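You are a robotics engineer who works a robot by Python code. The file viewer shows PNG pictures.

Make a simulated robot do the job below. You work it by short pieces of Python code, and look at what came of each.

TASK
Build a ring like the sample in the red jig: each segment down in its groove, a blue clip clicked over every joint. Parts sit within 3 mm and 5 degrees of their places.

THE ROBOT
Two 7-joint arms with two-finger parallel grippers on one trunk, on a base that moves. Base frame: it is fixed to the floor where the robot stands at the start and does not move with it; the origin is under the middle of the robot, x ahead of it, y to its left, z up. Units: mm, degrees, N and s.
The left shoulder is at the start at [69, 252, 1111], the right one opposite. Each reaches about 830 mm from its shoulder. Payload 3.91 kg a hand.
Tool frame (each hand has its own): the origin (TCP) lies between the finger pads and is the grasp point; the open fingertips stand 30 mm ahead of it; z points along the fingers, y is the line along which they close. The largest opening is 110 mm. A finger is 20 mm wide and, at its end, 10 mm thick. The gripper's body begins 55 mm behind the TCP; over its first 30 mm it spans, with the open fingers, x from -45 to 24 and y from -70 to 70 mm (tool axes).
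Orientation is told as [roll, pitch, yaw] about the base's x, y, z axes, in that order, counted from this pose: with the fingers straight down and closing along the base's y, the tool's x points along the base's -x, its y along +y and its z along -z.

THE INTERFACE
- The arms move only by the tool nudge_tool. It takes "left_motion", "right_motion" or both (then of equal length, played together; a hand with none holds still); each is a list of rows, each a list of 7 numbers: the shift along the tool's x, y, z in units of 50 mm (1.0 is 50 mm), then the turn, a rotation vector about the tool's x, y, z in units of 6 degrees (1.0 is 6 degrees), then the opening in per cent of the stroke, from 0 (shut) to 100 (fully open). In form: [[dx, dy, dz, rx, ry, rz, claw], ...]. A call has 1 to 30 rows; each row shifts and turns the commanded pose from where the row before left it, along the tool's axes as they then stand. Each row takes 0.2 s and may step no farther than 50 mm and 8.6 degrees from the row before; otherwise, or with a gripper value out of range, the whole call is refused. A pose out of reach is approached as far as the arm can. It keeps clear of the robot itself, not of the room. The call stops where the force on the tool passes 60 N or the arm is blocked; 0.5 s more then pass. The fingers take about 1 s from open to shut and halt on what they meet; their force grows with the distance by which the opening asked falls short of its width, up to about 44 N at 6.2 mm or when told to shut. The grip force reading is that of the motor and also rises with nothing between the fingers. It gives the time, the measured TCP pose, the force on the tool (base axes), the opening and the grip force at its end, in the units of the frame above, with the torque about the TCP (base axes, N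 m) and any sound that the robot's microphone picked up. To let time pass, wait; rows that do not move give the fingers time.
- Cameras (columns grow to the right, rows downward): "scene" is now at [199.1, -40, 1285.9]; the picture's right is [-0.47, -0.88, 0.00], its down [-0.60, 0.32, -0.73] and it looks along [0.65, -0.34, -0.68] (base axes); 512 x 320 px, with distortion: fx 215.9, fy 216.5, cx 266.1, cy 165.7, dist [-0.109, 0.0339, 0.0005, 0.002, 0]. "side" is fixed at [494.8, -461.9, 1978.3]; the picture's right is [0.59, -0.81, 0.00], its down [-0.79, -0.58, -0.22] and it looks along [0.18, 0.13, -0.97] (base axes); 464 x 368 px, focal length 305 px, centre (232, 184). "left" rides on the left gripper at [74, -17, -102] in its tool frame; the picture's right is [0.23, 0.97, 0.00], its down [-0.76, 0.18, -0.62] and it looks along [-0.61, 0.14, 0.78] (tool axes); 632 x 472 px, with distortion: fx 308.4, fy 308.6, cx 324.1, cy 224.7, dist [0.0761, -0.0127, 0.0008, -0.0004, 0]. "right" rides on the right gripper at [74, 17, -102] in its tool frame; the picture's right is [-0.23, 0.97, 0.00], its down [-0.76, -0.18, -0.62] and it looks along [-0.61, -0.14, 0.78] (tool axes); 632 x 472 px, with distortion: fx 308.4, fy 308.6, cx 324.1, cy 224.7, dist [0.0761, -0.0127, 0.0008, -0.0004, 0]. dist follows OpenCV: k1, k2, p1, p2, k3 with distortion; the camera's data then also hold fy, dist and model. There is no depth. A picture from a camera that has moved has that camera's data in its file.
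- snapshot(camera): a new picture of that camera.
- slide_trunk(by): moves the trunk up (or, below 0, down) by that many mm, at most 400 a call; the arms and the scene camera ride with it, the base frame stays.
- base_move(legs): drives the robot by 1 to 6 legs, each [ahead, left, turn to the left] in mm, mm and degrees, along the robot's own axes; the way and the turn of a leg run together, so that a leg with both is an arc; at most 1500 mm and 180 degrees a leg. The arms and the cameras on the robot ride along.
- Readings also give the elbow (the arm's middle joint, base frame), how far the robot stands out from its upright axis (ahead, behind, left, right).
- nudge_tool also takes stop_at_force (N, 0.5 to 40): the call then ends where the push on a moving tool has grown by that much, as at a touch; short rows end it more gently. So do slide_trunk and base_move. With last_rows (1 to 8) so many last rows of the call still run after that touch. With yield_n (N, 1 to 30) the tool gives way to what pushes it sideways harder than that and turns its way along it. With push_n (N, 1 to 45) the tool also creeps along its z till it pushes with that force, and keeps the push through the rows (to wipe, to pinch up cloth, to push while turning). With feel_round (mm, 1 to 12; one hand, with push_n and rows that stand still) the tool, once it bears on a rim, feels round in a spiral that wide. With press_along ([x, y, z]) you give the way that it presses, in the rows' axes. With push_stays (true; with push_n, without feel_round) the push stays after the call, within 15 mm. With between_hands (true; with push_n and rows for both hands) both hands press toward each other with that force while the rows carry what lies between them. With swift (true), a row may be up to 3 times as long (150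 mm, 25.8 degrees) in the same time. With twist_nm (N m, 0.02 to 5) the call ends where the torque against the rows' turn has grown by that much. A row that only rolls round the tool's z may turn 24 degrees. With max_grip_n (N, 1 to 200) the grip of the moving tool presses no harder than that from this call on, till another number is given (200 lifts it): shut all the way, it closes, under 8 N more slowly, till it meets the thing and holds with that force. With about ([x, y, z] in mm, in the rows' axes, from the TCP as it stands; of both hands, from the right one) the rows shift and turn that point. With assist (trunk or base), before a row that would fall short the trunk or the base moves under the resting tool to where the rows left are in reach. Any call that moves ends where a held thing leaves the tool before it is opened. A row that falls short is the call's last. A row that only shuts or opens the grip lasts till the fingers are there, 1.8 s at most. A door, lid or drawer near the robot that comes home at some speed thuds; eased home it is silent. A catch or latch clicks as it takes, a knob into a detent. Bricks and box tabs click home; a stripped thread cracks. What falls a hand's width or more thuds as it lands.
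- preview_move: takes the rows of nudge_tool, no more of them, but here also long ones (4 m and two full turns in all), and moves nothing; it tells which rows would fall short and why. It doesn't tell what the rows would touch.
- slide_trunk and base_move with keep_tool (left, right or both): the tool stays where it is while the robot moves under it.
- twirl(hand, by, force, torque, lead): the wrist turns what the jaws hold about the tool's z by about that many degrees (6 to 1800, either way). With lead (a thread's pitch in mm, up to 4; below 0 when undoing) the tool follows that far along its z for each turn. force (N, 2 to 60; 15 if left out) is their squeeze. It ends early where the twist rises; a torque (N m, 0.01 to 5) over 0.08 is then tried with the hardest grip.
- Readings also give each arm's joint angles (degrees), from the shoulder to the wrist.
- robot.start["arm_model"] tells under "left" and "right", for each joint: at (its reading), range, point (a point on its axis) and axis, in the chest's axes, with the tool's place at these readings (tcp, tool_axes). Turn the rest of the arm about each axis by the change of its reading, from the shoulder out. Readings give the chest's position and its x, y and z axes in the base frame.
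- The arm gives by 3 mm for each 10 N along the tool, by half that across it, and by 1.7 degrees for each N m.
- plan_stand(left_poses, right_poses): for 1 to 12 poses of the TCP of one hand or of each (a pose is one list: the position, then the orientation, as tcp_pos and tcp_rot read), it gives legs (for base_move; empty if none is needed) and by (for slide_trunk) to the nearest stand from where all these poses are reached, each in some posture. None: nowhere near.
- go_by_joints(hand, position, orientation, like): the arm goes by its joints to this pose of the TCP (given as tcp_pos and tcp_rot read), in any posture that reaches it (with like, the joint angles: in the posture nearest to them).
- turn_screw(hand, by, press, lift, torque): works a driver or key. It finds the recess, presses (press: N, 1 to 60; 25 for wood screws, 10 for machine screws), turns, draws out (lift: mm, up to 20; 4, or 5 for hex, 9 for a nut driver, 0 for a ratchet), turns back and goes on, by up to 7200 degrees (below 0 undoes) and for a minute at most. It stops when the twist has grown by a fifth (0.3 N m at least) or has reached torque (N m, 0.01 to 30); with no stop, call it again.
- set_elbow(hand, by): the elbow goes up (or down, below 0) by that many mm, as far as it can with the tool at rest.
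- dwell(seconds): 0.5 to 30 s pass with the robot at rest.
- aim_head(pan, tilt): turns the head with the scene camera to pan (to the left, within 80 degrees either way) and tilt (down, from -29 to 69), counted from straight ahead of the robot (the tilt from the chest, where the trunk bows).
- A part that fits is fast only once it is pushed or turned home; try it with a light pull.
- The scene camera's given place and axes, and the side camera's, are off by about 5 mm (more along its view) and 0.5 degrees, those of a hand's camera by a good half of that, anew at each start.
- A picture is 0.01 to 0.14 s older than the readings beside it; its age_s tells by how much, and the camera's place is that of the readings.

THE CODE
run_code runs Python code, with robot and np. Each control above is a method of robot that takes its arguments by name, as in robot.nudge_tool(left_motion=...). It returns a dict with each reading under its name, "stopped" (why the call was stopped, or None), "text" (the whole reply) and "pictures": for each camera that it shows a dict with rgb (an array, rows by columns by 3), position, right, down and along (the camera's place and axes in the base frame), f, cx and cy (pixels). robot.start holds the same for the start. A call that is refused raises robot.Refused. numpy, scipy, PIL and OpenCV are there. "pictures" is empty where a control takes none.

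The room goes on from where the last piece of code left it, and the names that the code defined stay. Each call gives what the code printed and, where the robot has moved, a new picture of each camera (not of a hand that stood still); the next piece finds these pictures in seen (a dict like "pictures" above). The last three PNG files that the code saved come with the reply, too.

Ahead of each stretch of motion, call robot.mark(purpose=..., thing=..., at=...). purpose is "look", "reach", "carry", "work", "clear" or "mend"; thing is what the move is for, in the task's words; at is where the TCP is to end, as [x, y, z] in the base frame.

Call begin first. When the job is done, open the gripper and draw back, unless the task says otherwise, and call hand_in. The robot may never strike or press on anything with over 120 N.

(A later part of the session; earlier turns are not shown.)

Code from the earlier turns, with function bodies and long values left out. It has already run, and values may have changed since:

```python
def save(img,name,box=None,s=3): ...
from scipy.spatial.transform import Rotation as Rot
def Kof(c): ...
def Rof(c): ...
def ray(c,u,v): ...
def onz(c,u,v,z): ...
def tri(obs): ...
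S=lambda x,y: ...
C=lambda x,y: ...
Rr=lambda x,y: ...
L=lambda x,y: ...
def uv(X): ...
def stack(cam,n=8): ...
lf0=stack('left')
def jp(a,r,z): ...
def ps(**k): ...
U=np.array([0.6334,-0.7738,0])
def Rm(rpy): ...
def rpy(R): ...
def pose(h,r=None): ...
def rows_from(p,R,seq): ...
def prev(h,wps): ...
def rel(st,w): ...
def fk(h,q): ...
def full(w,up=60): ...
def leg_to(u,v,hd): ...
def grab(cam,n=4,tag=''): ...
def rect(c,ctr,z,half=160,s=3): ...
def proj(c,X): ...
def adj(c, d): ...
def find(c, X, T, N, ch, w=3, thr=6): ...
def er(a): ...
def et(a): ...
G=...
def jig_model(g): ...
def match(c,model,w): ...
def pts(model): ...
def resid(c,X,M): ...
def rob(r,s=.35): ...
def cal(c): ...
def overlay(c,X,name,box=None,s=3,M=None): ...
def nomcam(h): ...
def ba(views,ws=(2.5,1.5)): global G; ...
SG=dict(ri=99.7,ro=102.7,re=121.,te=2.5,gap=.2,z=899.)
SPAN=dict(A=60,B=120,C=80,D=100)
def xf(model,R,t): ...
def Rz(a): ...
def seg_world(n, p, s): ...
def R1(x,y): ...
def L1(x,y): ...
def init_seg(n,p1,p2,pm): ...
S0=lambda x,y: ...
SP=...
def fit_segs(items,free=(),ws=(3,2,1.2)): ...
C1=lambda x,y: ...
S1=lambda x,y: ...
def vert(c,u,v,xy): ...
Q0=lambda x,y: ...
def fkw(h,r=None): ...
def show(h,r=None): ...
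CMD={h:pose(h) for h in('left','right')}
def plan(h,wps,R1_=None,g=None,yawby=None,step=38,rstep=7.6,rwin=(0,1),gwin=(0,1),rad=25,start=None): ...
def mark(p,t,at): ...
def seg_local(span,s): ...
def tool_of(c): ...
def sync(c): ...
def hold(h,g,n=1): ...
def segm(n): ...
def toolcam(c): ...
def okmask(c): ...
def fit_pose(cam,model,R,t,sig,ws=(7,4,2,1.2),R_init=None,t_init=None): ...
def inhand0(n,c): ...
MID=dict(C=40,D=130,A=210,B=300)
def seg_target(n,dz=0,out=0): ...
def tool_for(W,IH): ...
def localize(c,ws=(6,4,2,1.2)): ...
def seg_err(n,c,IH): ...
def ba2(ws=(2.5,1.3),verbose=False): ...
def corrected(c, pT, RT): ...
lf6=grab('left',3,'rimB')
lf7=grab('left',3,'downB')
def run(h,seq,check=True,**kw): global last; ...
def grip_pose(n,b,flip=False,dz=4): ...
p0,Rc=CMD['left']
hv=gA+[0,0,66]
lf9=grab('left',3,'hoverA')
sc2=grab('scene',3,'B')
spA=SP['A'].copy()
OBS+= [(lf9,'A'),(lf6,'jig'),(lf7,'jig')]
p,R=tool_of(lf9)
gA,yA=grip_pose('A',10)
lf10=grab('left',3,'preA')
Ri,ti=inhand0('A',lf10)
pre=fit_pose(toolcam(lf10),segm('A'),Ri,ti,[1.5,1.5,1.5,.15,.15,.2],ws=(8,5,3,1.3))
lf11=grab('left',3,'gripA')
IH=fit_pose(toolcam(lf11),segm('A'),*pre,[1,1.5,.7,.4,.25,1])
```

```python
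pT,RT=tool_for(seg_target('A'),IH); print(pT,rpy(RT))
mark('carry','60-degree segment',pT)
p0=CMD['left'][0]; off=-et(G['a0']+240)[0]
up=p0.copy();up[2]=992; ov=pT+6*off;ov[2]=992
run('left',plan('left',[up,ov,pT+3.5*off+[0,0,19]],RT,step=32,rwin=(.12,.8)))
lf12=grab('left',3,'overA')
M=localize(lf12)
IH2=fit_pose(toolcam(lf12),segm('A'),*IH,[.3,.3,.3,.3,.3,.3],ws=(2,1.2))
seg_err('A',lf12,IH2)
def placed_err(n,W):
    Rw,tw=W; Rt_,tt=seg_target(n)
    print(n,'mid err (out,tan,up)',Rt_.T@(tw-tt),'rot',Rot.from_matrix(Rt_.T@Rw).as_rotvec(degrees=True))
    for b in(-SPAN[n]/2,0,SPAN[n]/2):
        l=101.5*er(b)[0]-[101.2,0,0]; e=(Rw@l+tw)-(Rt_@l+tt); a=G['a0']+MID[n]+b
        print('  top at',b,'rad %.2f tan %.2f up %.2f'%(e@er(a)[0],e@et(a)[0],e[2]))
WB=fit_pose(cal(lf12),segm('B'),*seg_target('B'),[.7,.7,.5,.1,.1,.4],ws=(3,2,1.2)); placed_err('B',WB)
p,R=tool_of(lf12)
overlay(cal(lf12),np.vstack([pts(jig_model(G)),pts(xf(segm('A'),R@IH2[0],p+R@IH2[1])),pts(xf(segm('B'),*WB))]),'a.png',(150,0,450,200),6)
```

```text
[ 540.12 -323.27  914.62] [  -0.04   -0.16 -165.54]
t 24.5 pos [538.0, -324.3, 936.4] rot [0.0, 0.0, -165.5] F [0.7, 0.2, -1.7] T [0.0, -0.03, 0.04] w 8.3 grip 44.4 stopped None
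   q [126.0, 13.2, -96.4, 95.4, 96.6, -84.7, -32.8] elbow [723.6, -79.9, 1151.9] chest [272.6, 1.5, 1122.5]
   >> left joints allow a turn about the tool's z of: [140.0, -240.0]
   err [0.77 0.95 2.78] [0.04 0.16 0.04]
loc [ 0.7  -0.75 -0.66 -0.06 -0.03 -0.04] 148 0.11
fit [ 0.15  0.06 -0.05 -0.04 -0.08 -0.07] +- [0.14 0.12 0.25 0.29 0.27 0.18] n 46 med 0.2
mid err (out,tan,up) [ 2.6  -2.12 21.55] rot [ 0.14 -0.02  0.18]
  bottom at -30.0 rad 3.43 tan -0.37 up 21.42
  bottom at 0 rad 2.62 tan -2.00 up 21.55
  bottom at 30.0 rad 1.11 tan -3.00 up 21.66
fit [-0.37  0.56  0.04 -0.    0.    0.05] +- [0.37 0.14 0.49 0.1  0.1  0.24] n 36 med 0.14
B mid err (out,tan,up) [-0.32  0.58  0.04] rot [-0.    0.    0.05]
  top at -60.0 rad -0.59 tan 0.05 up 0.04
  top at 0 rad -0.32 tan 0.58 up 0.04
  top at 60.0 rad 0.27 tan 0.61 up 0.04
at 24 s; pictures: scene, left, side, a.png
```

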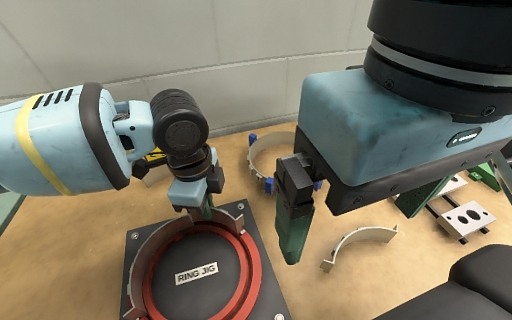

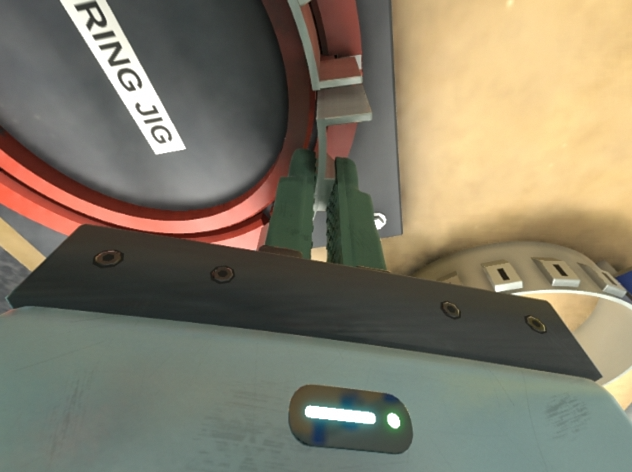

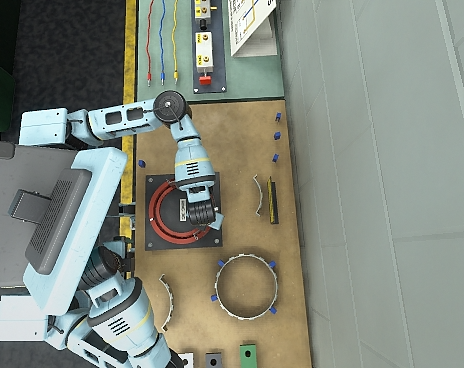

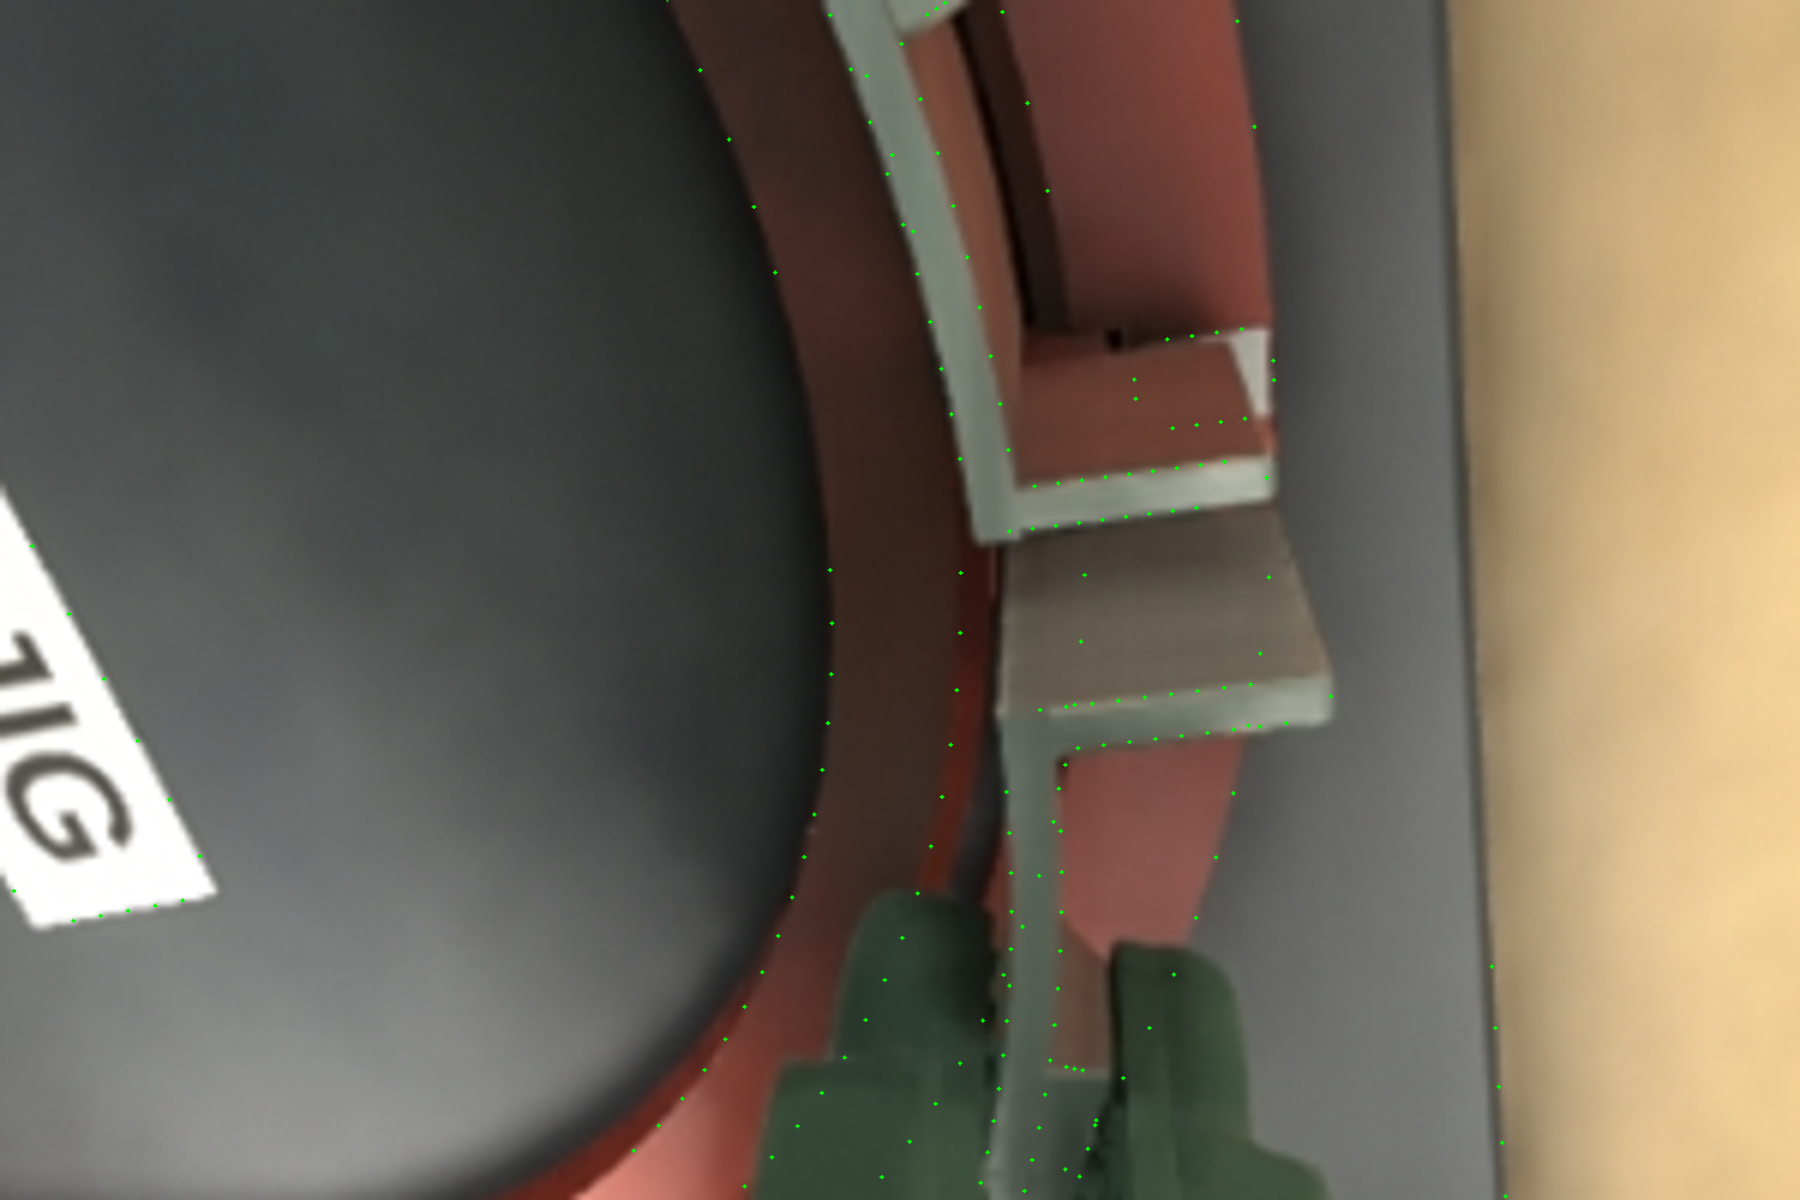

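```python
IH=IH2
pc,Rc=corrected(lf12,*tool_for(seg_target('A',14.5,.4),IH)); print(pc-CMD['left'][0],rpy(Rc)-rpy(CMD['left'][1]))
run('left',plan('left',[pc],Rc,step=4))
lf13=grab('left',3,'rimA'); localize(lf13); seg_err('A',lf13,IH)
WB=fit_pose(cal(lf13),segm('B'),*seg_target('B'),[.7,.7,.5,.1,.1,.4],ws=(3,2,1.2)); placed_err('B',WB)
```

```text
[ 1.95  2.3  -7.09] [-0.05 -0.13 -0.18]
t 25.4 pos [538.9, -324.1, 928.3] rot [0.1, -0.4, -165.5] F [0.2, 0.4, -2.1] T [-0.02, -0.05, -0.02] w 8.3 grip 44.1 stopped None
   q [125.2, 13.8, -96.6, 96.0, 95.8, -83.9, -32.8] elbow [726.3, -77.6, 1145.7] chest [272.7, 1.6, 1122.5]
   >> left joints allow a turn about the tool's z of: [140.0, -230.0]
   err [-0.29 -1.16  1.77] [ 0.19 -0.11  0.22]
loc [ 0.29 -0.93 -0.1  -0.04 -0.01 -0.04] 138 0.09
mid err (out,tan,up) [ 0.62 -0.68 14.21] rot [-0.27 -0.22  0.15]
  bottom at -30.0 rad 1.29 tan -0.34 up 14.40
  bottom at 0 rad 0.82 tan -0.91 up 14.22
  bottom at 30.0 rad 0.12 tan -1.16 up 13.92
fit [-0.43  0.57  0.08 -0.    0.    0.08] +- [0.36 0.13 0.48 0.1  0.1  0.22] n 38 med 0.15
B mid err (out,tan,up) [-0.39  0.6   0.08] rot [-0.    0.    0.08]
  top at -60.0 rad -0.59 tan 0.04 up 0.08
  top at 0 rad -0.39 tan 0.60 up 0.08
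  top at 60.0 rad 0.20 tan 0.71 up 0.07
at 25 s; pictures: scene, left, side
```

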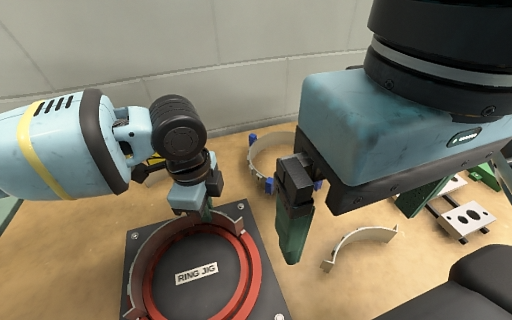

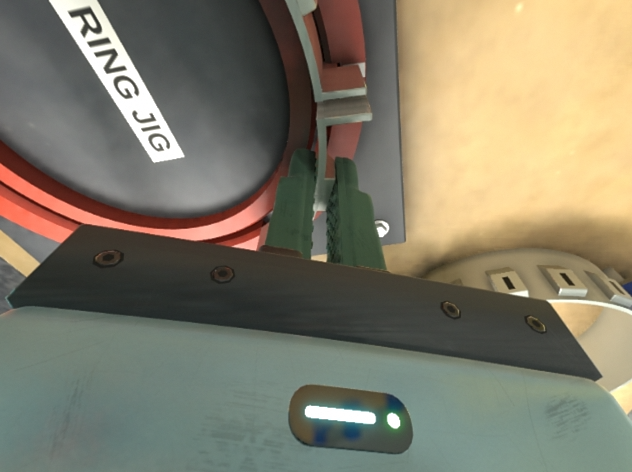

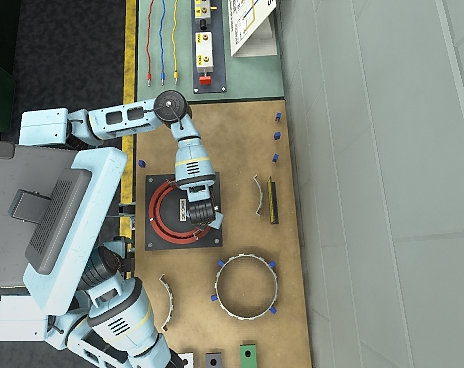

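```python
p0,Rc=CMD['left']; d=1.0*et(G['a0']+240)[0]
sq=[(p0+d+[0,0,-.5],Rc,0),(p0+d+[0,0,-1.5],Rc,0)]+[(p0+d+[0,0,-z],Rc,0) for z in(4,7,10,13,15.5,17)]
run('left',sq,stop_at_force=10)
lf14=grab('left',3,'downA'); localize(lf14)
IH2=fit_pose(toolcam(lf14),segm('A'),*IH,[.3,.3,.3,.3,.3,.3],ws=(3,2,1.2)); seg_err('A',lf14,IH2)
save(lf14['rgb'],'a.png',(260,40,420,180),8); print(CMD['left'][0])
```

```text
t 27.2 pos [539.6, -321.6, 914.9] rot [0.1, -0.2, -165.4] F [0.0, 0.6, 7.1] T [0.11, -0.19, 0.02] w 8.3 grip 44.1 stopped None
   q [123.9, 13.7, -97.4, 96.2, 94.3, -83.1, -32.5] elbow [728.7, -78.4, 1135.9] chest [273.1, 1.5, 1122.7]
   >> left joints allow a turn about the tool's z of: [140.0, -230.0]
   err [-0.41  0.78  5.37] [0.19 0.09 0.32]
loc [-0.4  -1.23  0.45 -0.02 -0.01 -0.04] 103 0.13
fit [-0.04  0.02 -0.08 -0.03  0.03 -0.01] +- [0.14 0.12 0.25 0.29 0.27 0.18] n 51 med 0.21
mid err (out,tan,up) [-0.24 -0.57  0.81] rot [ 0.02 -0.28  0.18]
  bottom at -30.0 rad 0.44 tan -0.43 up 0.72
  bottom at 0 rad 0.00 tan -0.55 up 0.81
  bottom at 30.0 rad -0.43 tan -0.44 up 0.76
[ 540.01 -322.38  909.53]
at 27 s; pictures: scene, left, side, a.png
```

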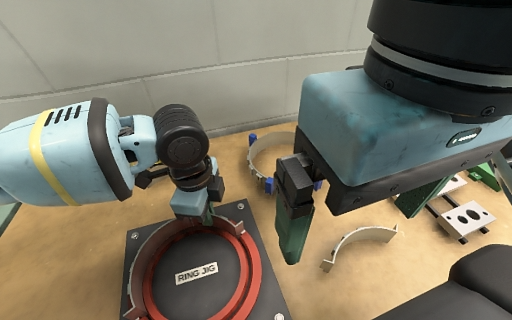

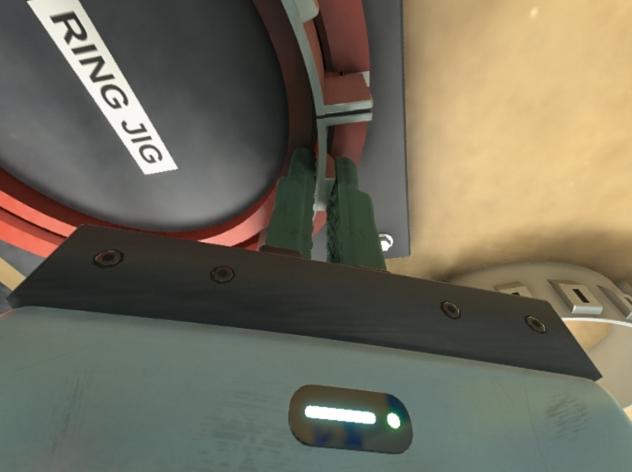

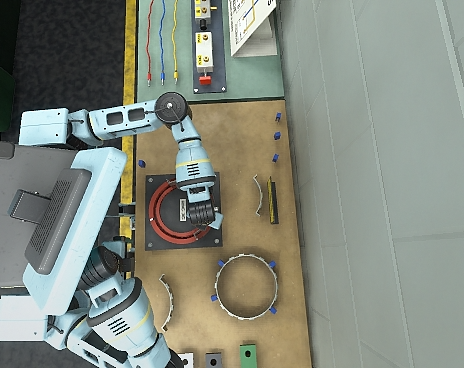

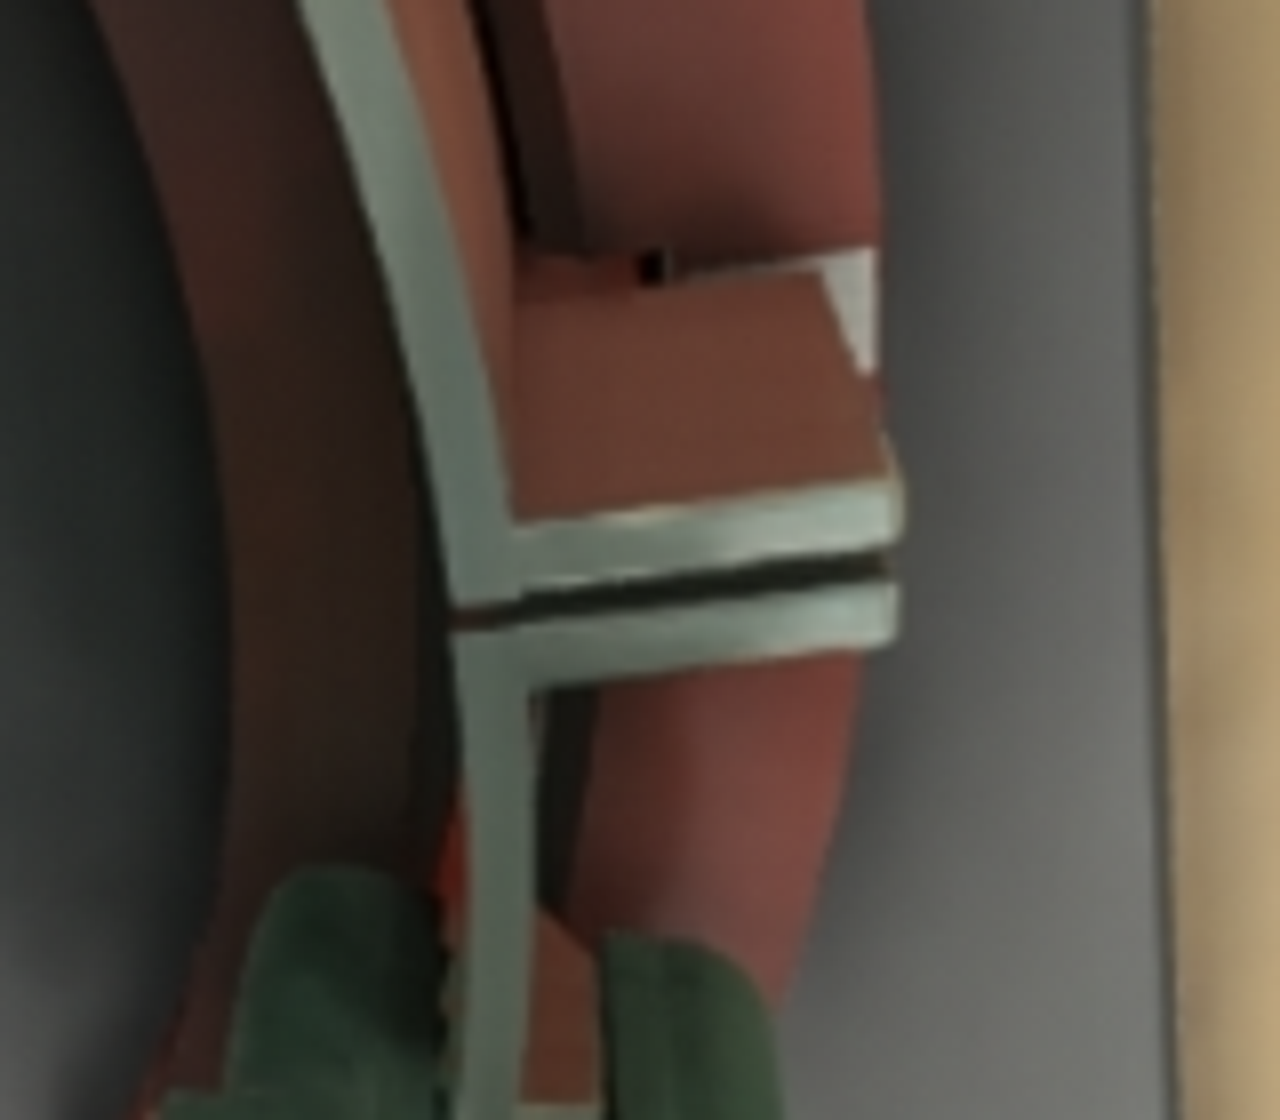

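```python
tc=toolcam(lf0)
for u,v,x in[(178,124,10),(159,147.5,10),(139.6,147,10),(68,212,10),(16.3,238.8,12),(50,211.5,12)]:
    r=ray(tc,u,v);o=tc['position']; print(o+r*(x-o[0])/r[0])
p0,Rc=CMD['left']; p0=p0+.4*et(G['a0']+240)[0]
mark('clear','60-degree segment',p0+[0,0,60])
run('left',[(p0+[0,0,3],Rc,0),(p0+[0,0,4],Rc,24),(p0+[0,0,4],Rc,24)]+[(p0+[0,0,z],Rc,24) for z in(12,30,48)])
gC,yC=grip_pose('C',0)
mark('reach','80-degree segment',gC)
hv=gC-15*er(yC)[0]-3*U;hv[2]=985
run('left',plan('left',[p0+[0,0,78],hv],Rm([0,0,yC]),g=24,rwin=(.05,1)))
lf15=grab('left',3,'hoverC'); print(SP['C'])
fit_segs([('C',[lf15])],ws=(7,5,3,1.3))
overlay(cal(lf15),pts(seg_world('C',SP['C'],SG)),'a.png',(150,0,632,300),3.5)
```

```text
[ 10.   -65.05  25.83]
[ 10.   -63.96   3.3 ]
[ 10.   -69.41   0.77]
[ 10.   -69.45 -38.69]
[ 12.   -71.24 -51.83]
[ 12.   -71.11 -41.64]
t 28.9 pos [538.8, -321.1, 960.5] rot [0.2, -0.5, -165.7] F [0.4, -0.5, -0.2] T [0.02, -0.01, 0.01] w 24.4 grip 0.1 stopped None
   q [128.2, 14.2, -94.8, 96.2, 98.9, -86.1, -33.3] elbow [724.3, -73.1, 1162.2] chest [272.4, 2.0, 1121.1]
   >> left joints allow a turn about the tool's z of: [140.0, -210.0]
   err [-1.54  1.05  2.97] [ 0.29 -0.21  0.02]
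t 30.9 pos [733.9, -411.7, 985.9] rot [-0.1, -0.3, -140.4] F [-0.3, -0.6, 0.4] T [-0.03, -0.03, 0.02] w 24.4 grip 0.0 stopped None
   q [126.7, 6.5, -95.0, 43.4, 98.7, -92.7, -52.6] elbow [695.7, -106.4, 1153.8] chest [272.4, 2.1, 1121.4]
   >> left joints allow a turn about the tool's z of: [120.0, -230.0]
   err [-0.4   0.86  0.9 ] [-0.1  -0.3   0.08]
[ 723.07 -422.54  -50.48]
{'C': array([ 723.44, -423.06,  -50.6 ])} {'ri': 100.0, 'ro': 103.2, 're': 119.68, 'te': 2.53, 'gap': 0.53, 'z': 898.23, 'pw': 8.78, 'pr': 107.55, 'pd': 4.74, 'pp': 19.97} [(138, 0.13)]
at 31 s; pictures: scene, left, side, a.png
```

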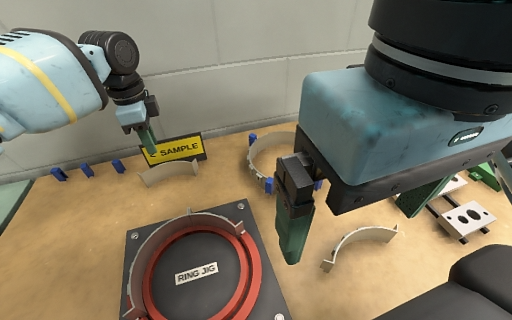

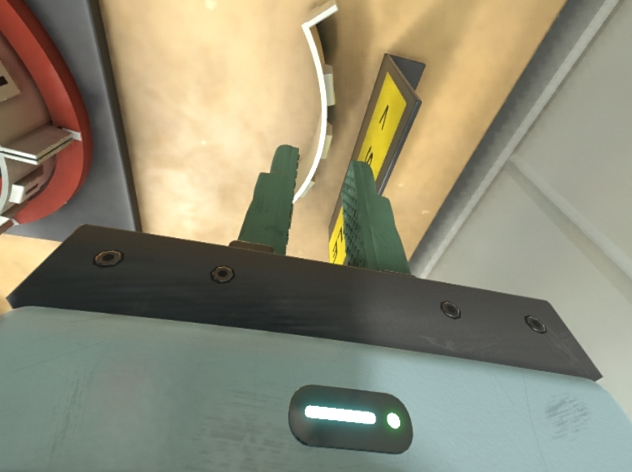

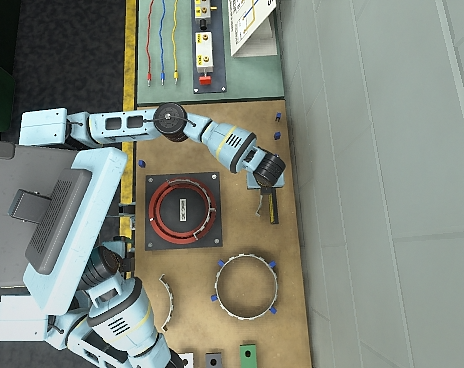

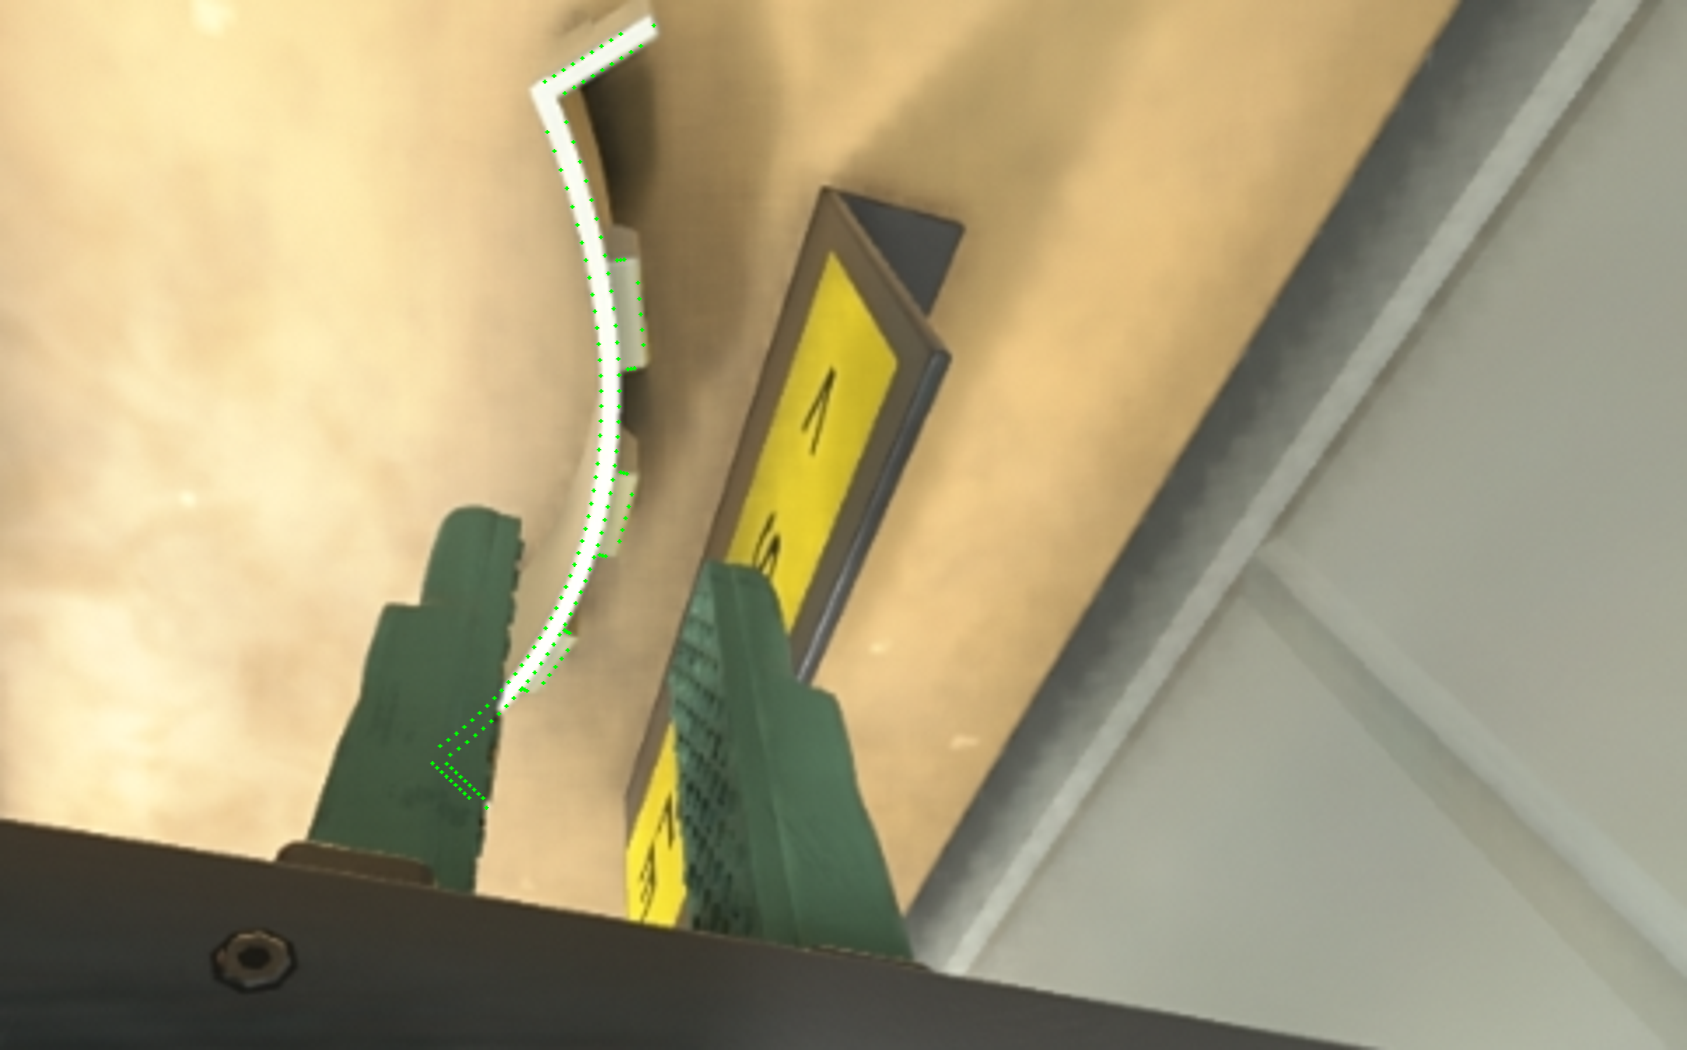

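```python
Z=lambda x,y:(cal(lf15),150+(x+.5)/3.5-.5,(y+.5)/3.5-.5)
ZT=SG['z']-50
b=onz(*Z(822,187),ZT); print('bottom front',uv(b),uv(onz(*Z(624,797),ZT)))
print('top if upright',uv(vert(*Z(935,350),b)))
X,e=tri([Z(935,350),C1(555,141)]); print('top tri',uv(X),e)
gC,yC=grip_pose('C',0); print(uv(gC))
print('table far edge',uv(onz(*Z(1455,3),ZT)),uv(onz(*Z(905,915),ZT)))
```

```text
bottom front [818.36 347.12 848.23] [818.36 186.89 848.23]
top if upright [818.44 347.23 946.89]
top tri [818.91 346.63 946.72] [array([0.3, 1.5]), array([-0.2,  0.2])]
[788.04 291.84 902.23]
table far edge [915.96 396.78 848.23] [917.06 160.87 848.23]
at 31 s; pictures: none, as the robot has not moved
```

```python
gC,yC=grip_pose('C',0,dz=7); gC=gC+[.3,-.6,0]-.7*U
mark('reach','80-degree segment',gC)
run('left',plan('left',[gC+[0,0,40],gC],Rm([0,0,yC]),g=19,step=20,gwin=(0,.1)))
lf16=grab('left',3,'preC')
Ri,ti=inhand0('C',lf16); pre=fit_pose(toolcam(lf16),segm('C'),Ri,ti,[1.5,1.5,1.5,.15,.15,.2],ws=(8,5,3,1.3))
pad=lambda IH,b:IH[0]@(103.65*er(b)[0]-[101.2,0,0])+IH[1]
print('pad centre in tool',pad(pre,0))
assert np.linalg.norm(pad(pre,0)[:2])<3
run('left',hold('left',0,1))
lf17=grab('left',3,'gripC')
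IH=fit_pose(toolcam(lf17),segm('C'),*pre,[1,1.5,.7,.4,.25,1]); print('pad centre in tool',pad(IH,0))
overlay(toolcam(lf17),pts(xf(segm('C'),*IH)),'a.png',(220,0,440,280),5)
```

```text
t 32.4 pos [725.0, -422.6, 907.1] rot [-0.1, -0.2, -140.5] F [-0.5, 0.6, -0.6] T [0.02, -0.01, 0.02] w 19.6 grip 0.1 stopped None
   q [120.0, 3.4, -98.3, 40.1, 97.4, -85.5, -53.1] elbow [683.6, -119.9, 1116.1] chest [273.2, 2.9, 1122.2]
   >> left joints allow a turn about the tool's z of: [120.0, -220.0]
   err [0.15 2.41 1.87] [-0.1 -0.2  0.1]
fit [ 0.41 -0.5   0.14  0.01 -0.03  0.12] +- [0.19 0.07 0.41 0.15 0.15 0.07] n 93 med 0.18
pad centre in tool [ 0.33 -0.29  8.23]
t 32.9 pos [725.3, -422.5, 907.2] rot [0.0, -0.2, -140.5] F [0.6, -1.0, 0.7] T [-0.01, -0.04, -0.03] w 8.5 grip 43.9 stopped None
   q [120.0, 3.5, -98.3, 40.2, 97.4, -85.5, -53.1] elbow [683.6, -119.9, 1116.1] chest [273.2, 3.0, 1122.2]
   >> left_mean force: [-0.03, 0.04, 0.26]
   >> right_mean force: [-0.04, 0.08, -0.03]
   >> left joints allow a turn about the tool's z of: [120.0, -220.0]
   err [0.45 2.51 1.97] [ 0.  -0.2  0.1]
fit [-0.35  0.14  0.43 -0.04  0.06 -0.23] +- [0.18 0.09 0.4  0.39 0.24 0.11] n 62 med 0.19
pad centre in tool [-0.01 -0.15  8.65]
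at 33 s; pictures: scene, left, side, a.png
```

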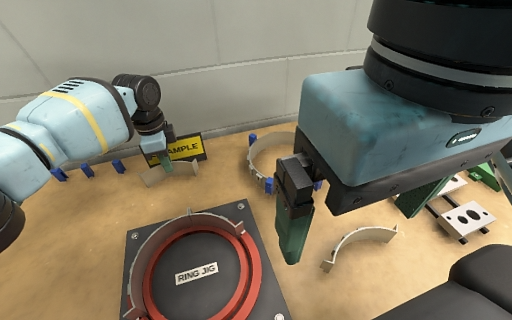

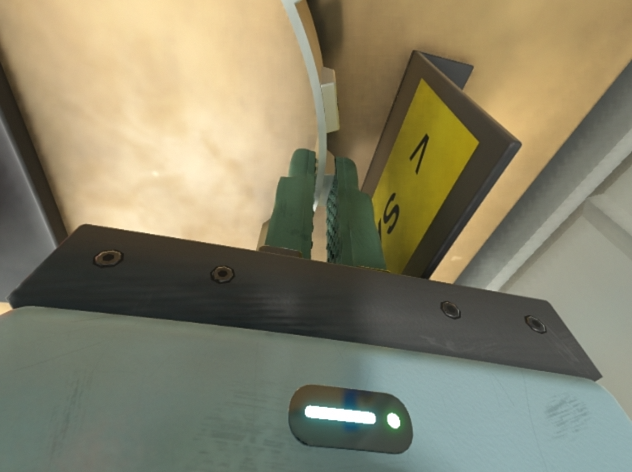

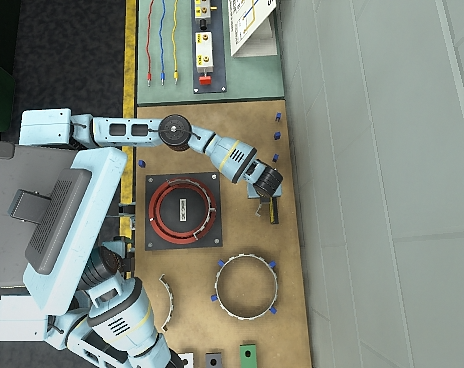

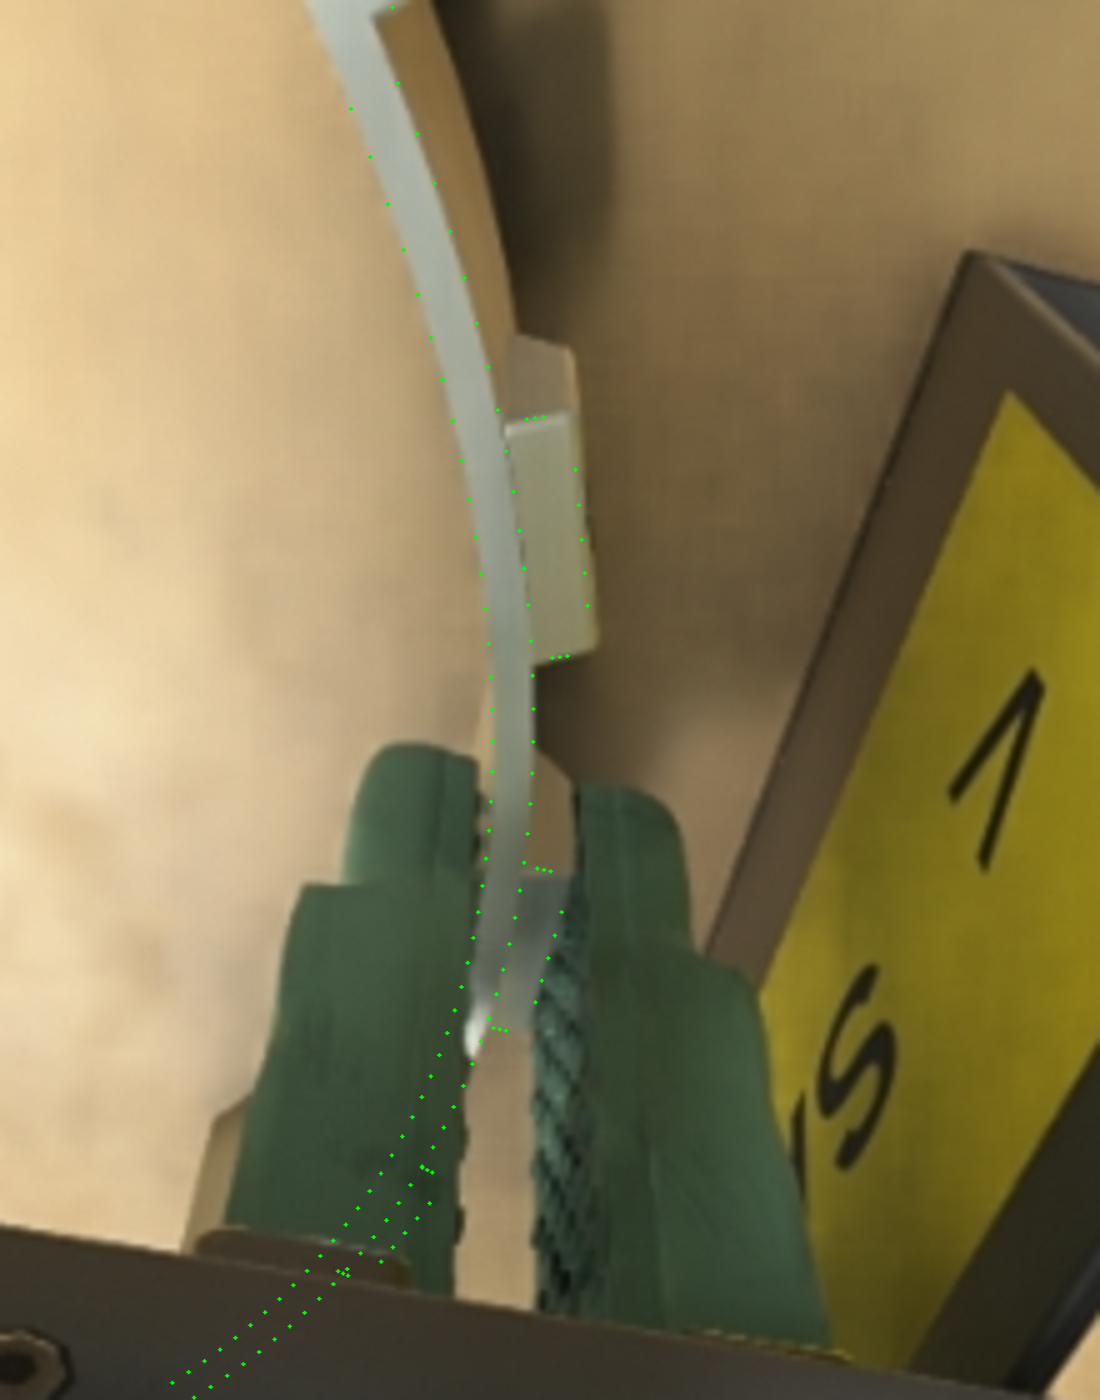

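```python
pT,RT=tool_for(seg_target('C'),IH); print(pT,rpy(RT))
mark('carry','80-degree segment',pT)
p0=CMD['left'][0]; off=et(G['a0'])[0]
up=p0-15*U;up[2]=995; ov=pT+8*off;ov[2]=995
run('left',plan('left',[up,ov,pT+4*off+[0,0,18]],RT,step=32,rwin=(.16,.8),yawby=155))
lf18=grab('left',3,'overC')
M=localize(lf18)
IH2=fit_pose(toolcam(lf18),segm('C'),*IH,[.3,.3,.3,.3,.3,.3],ws=(2,1.2))
seg_err('C',lf18,IH2)
p,R=tool_of(lf18)
overlay(cal(lf18),np.vstack([pts(jig_model(G)),pts(xf(segm('C'),R@IH2[0],p+R@IH2[1])),pts(xf(segm('B'),*WB))]),'a.png',(0,0,500,280),3.6)
sc3=grab('scene',3,'C'); save(sc3['rgb'],'b.png',(100,190,280,320),8)
```

```text
[ 488.6  -122.08  918.82] [-0.1  -0.29 14.39]
t 38.9 pos [482.9, -121.7, 937.3] rot [-0.1, -0.2, 14.5] F [-0.4, 0.5, -2.6] T [-0.01, 0.03, 0.03] w 8.5 grip 44.0 stopped None
   q [161.3, 16.6, -122.3, 141.5, 106.8, -49.6, 172.2] elbow [690.9, -1.3, 1321.3] chest [272.2, 3.4, 1122.0]
   >> left joints allow a turn about the tool's z of: [350.0, 0.0]
   err [-2.09 -1.34  0.48] [0.   0.09 0.11]
loc [-0.39 -0.78  1.08  0.05 -0.04  0.03] 134 0.13
fit [-0.01  0.   -0.02 -0.05  0.01 -0.14] +- [0.12 0.07 0.26 0.3  0.29 0.1 ] n 66 med 0.13
mid err (out,tan,up) [ 0.99  5.62 18.49] rot [ 0.17 -0.03  0.02]
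  bottom at -40.0 rad -2.90 tan 5.09 up 18.28
  bottom at 0 rad 1.02 tan 5.77 up 18.49
  bottom at 40.0 rad 4.47 tan 3.78 up 18.67
at 39 s; pictures: scene, left, side, a.png, b.png
```

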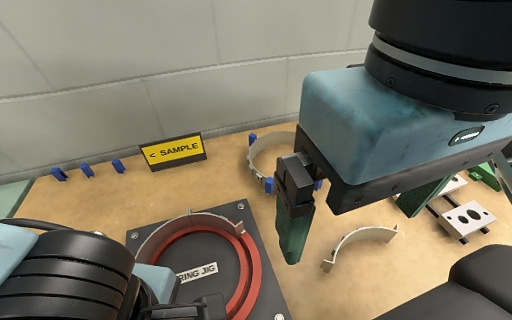

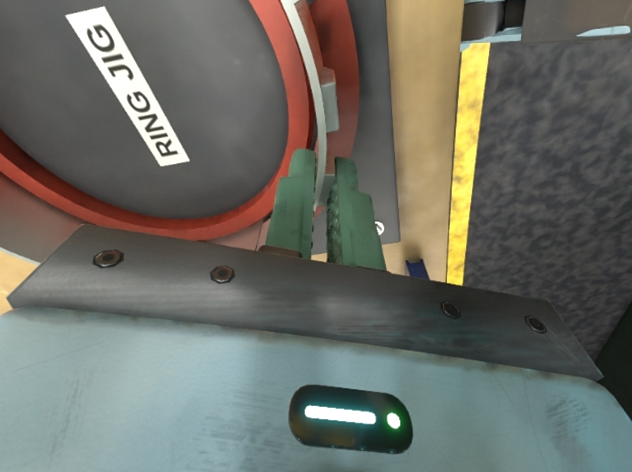

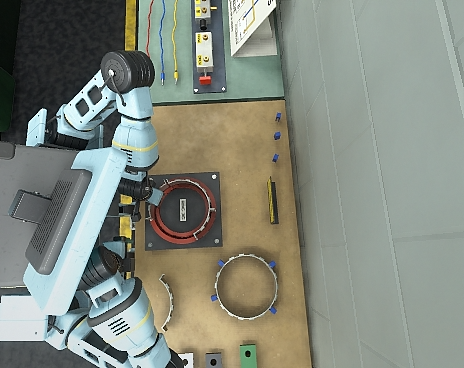

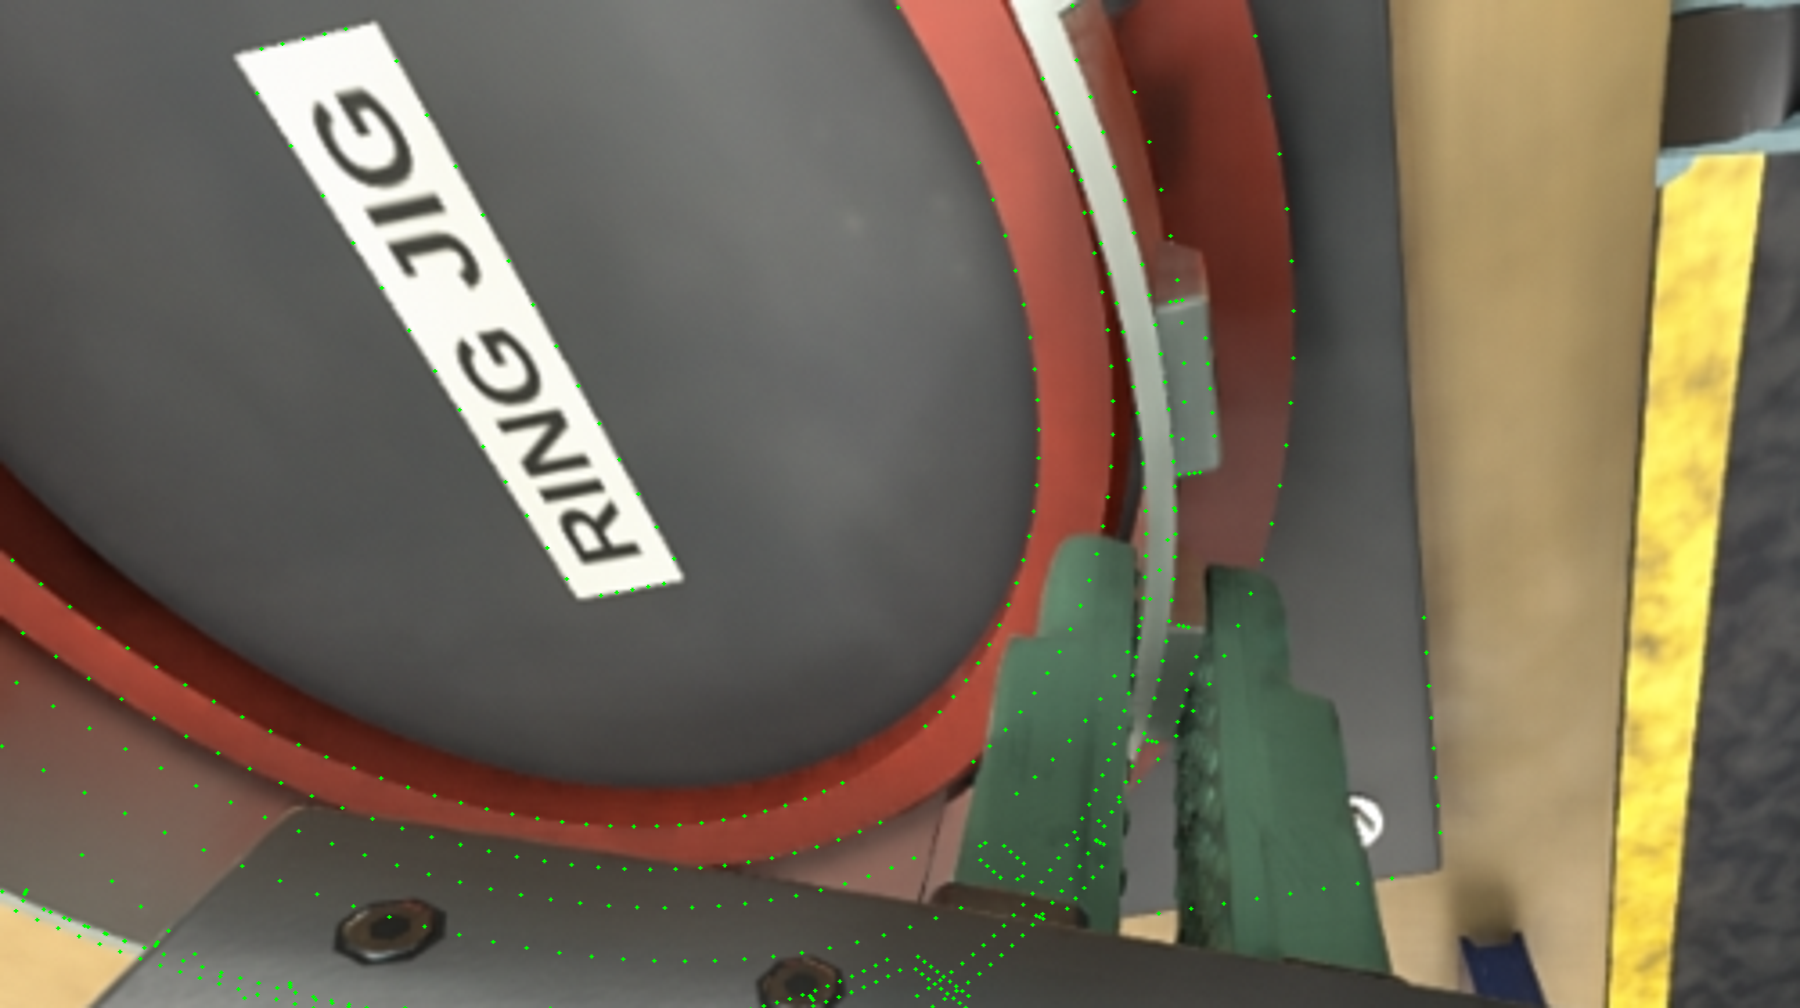

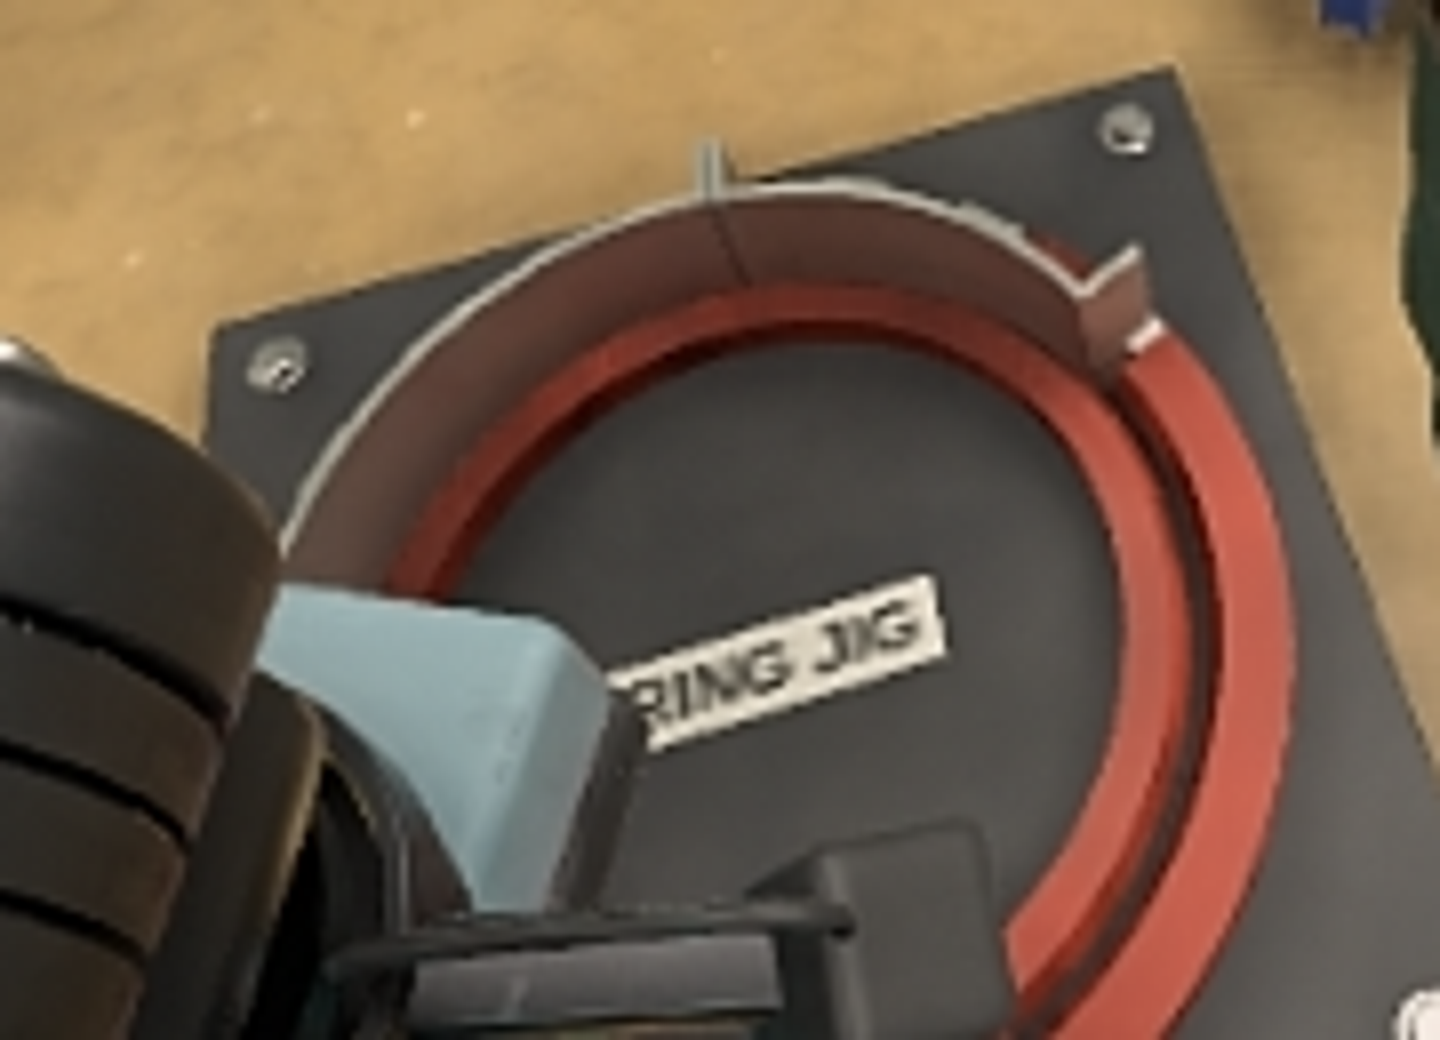

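```python
IH=IH2
pc,Rc=corrected(lf18,*tool_for(seg_target('C',14.8,.4),IH)); print(pc-CMD['left'][0],rpy(Rc)-rpy(CMD['left'][1]))
run('left',plan('left',[pc],Rc,step=3.5))
lf19=grab('left',3,'rimC'); localize(lf19); seg_err('C',lf19,IH)
```

```text
[ 5.57  0.83 -3.69] [-0.03 -0.17 -0.02]
t 39.9 pos [489.4, -120.7, 935.2] rot [-0.1, -0.2, 14.5] F [-0.1, -0.1, -2.3] T [0.02, -0.01, -0.03] w 8.5 grip 44.4 stopped None
   q [159.7, 18.4, -122.4, 141.7, 105.1, -51.1, 172.1] elbow [702.5, 0.5, 1311.1] chest [272.3, 3.4, 1122.4]
   >> left joints allow a turn about the tool's z of: [350.0, 0.0]
   err [-1.16 -1.17  2.07] [0.03 0.26 0.13]
loc [-1.03 -1.68 -0.65  0.09 -0.02 -0.05] 132 0.14
mid err (out,tan,up) [ 0.34 -1.53 15.85] rot [ 0.19 -0.03 -0.01]
  bottom at -40.0 rad 1.14 tan -0.81 up 15.62
  bottom at 0 rad 0.36 tan -1.36 up 15.85
  bottom at 40.0 rad -0.59 tan -1.27 up 16.06
at 40 s; pictures: scene, left, side
```

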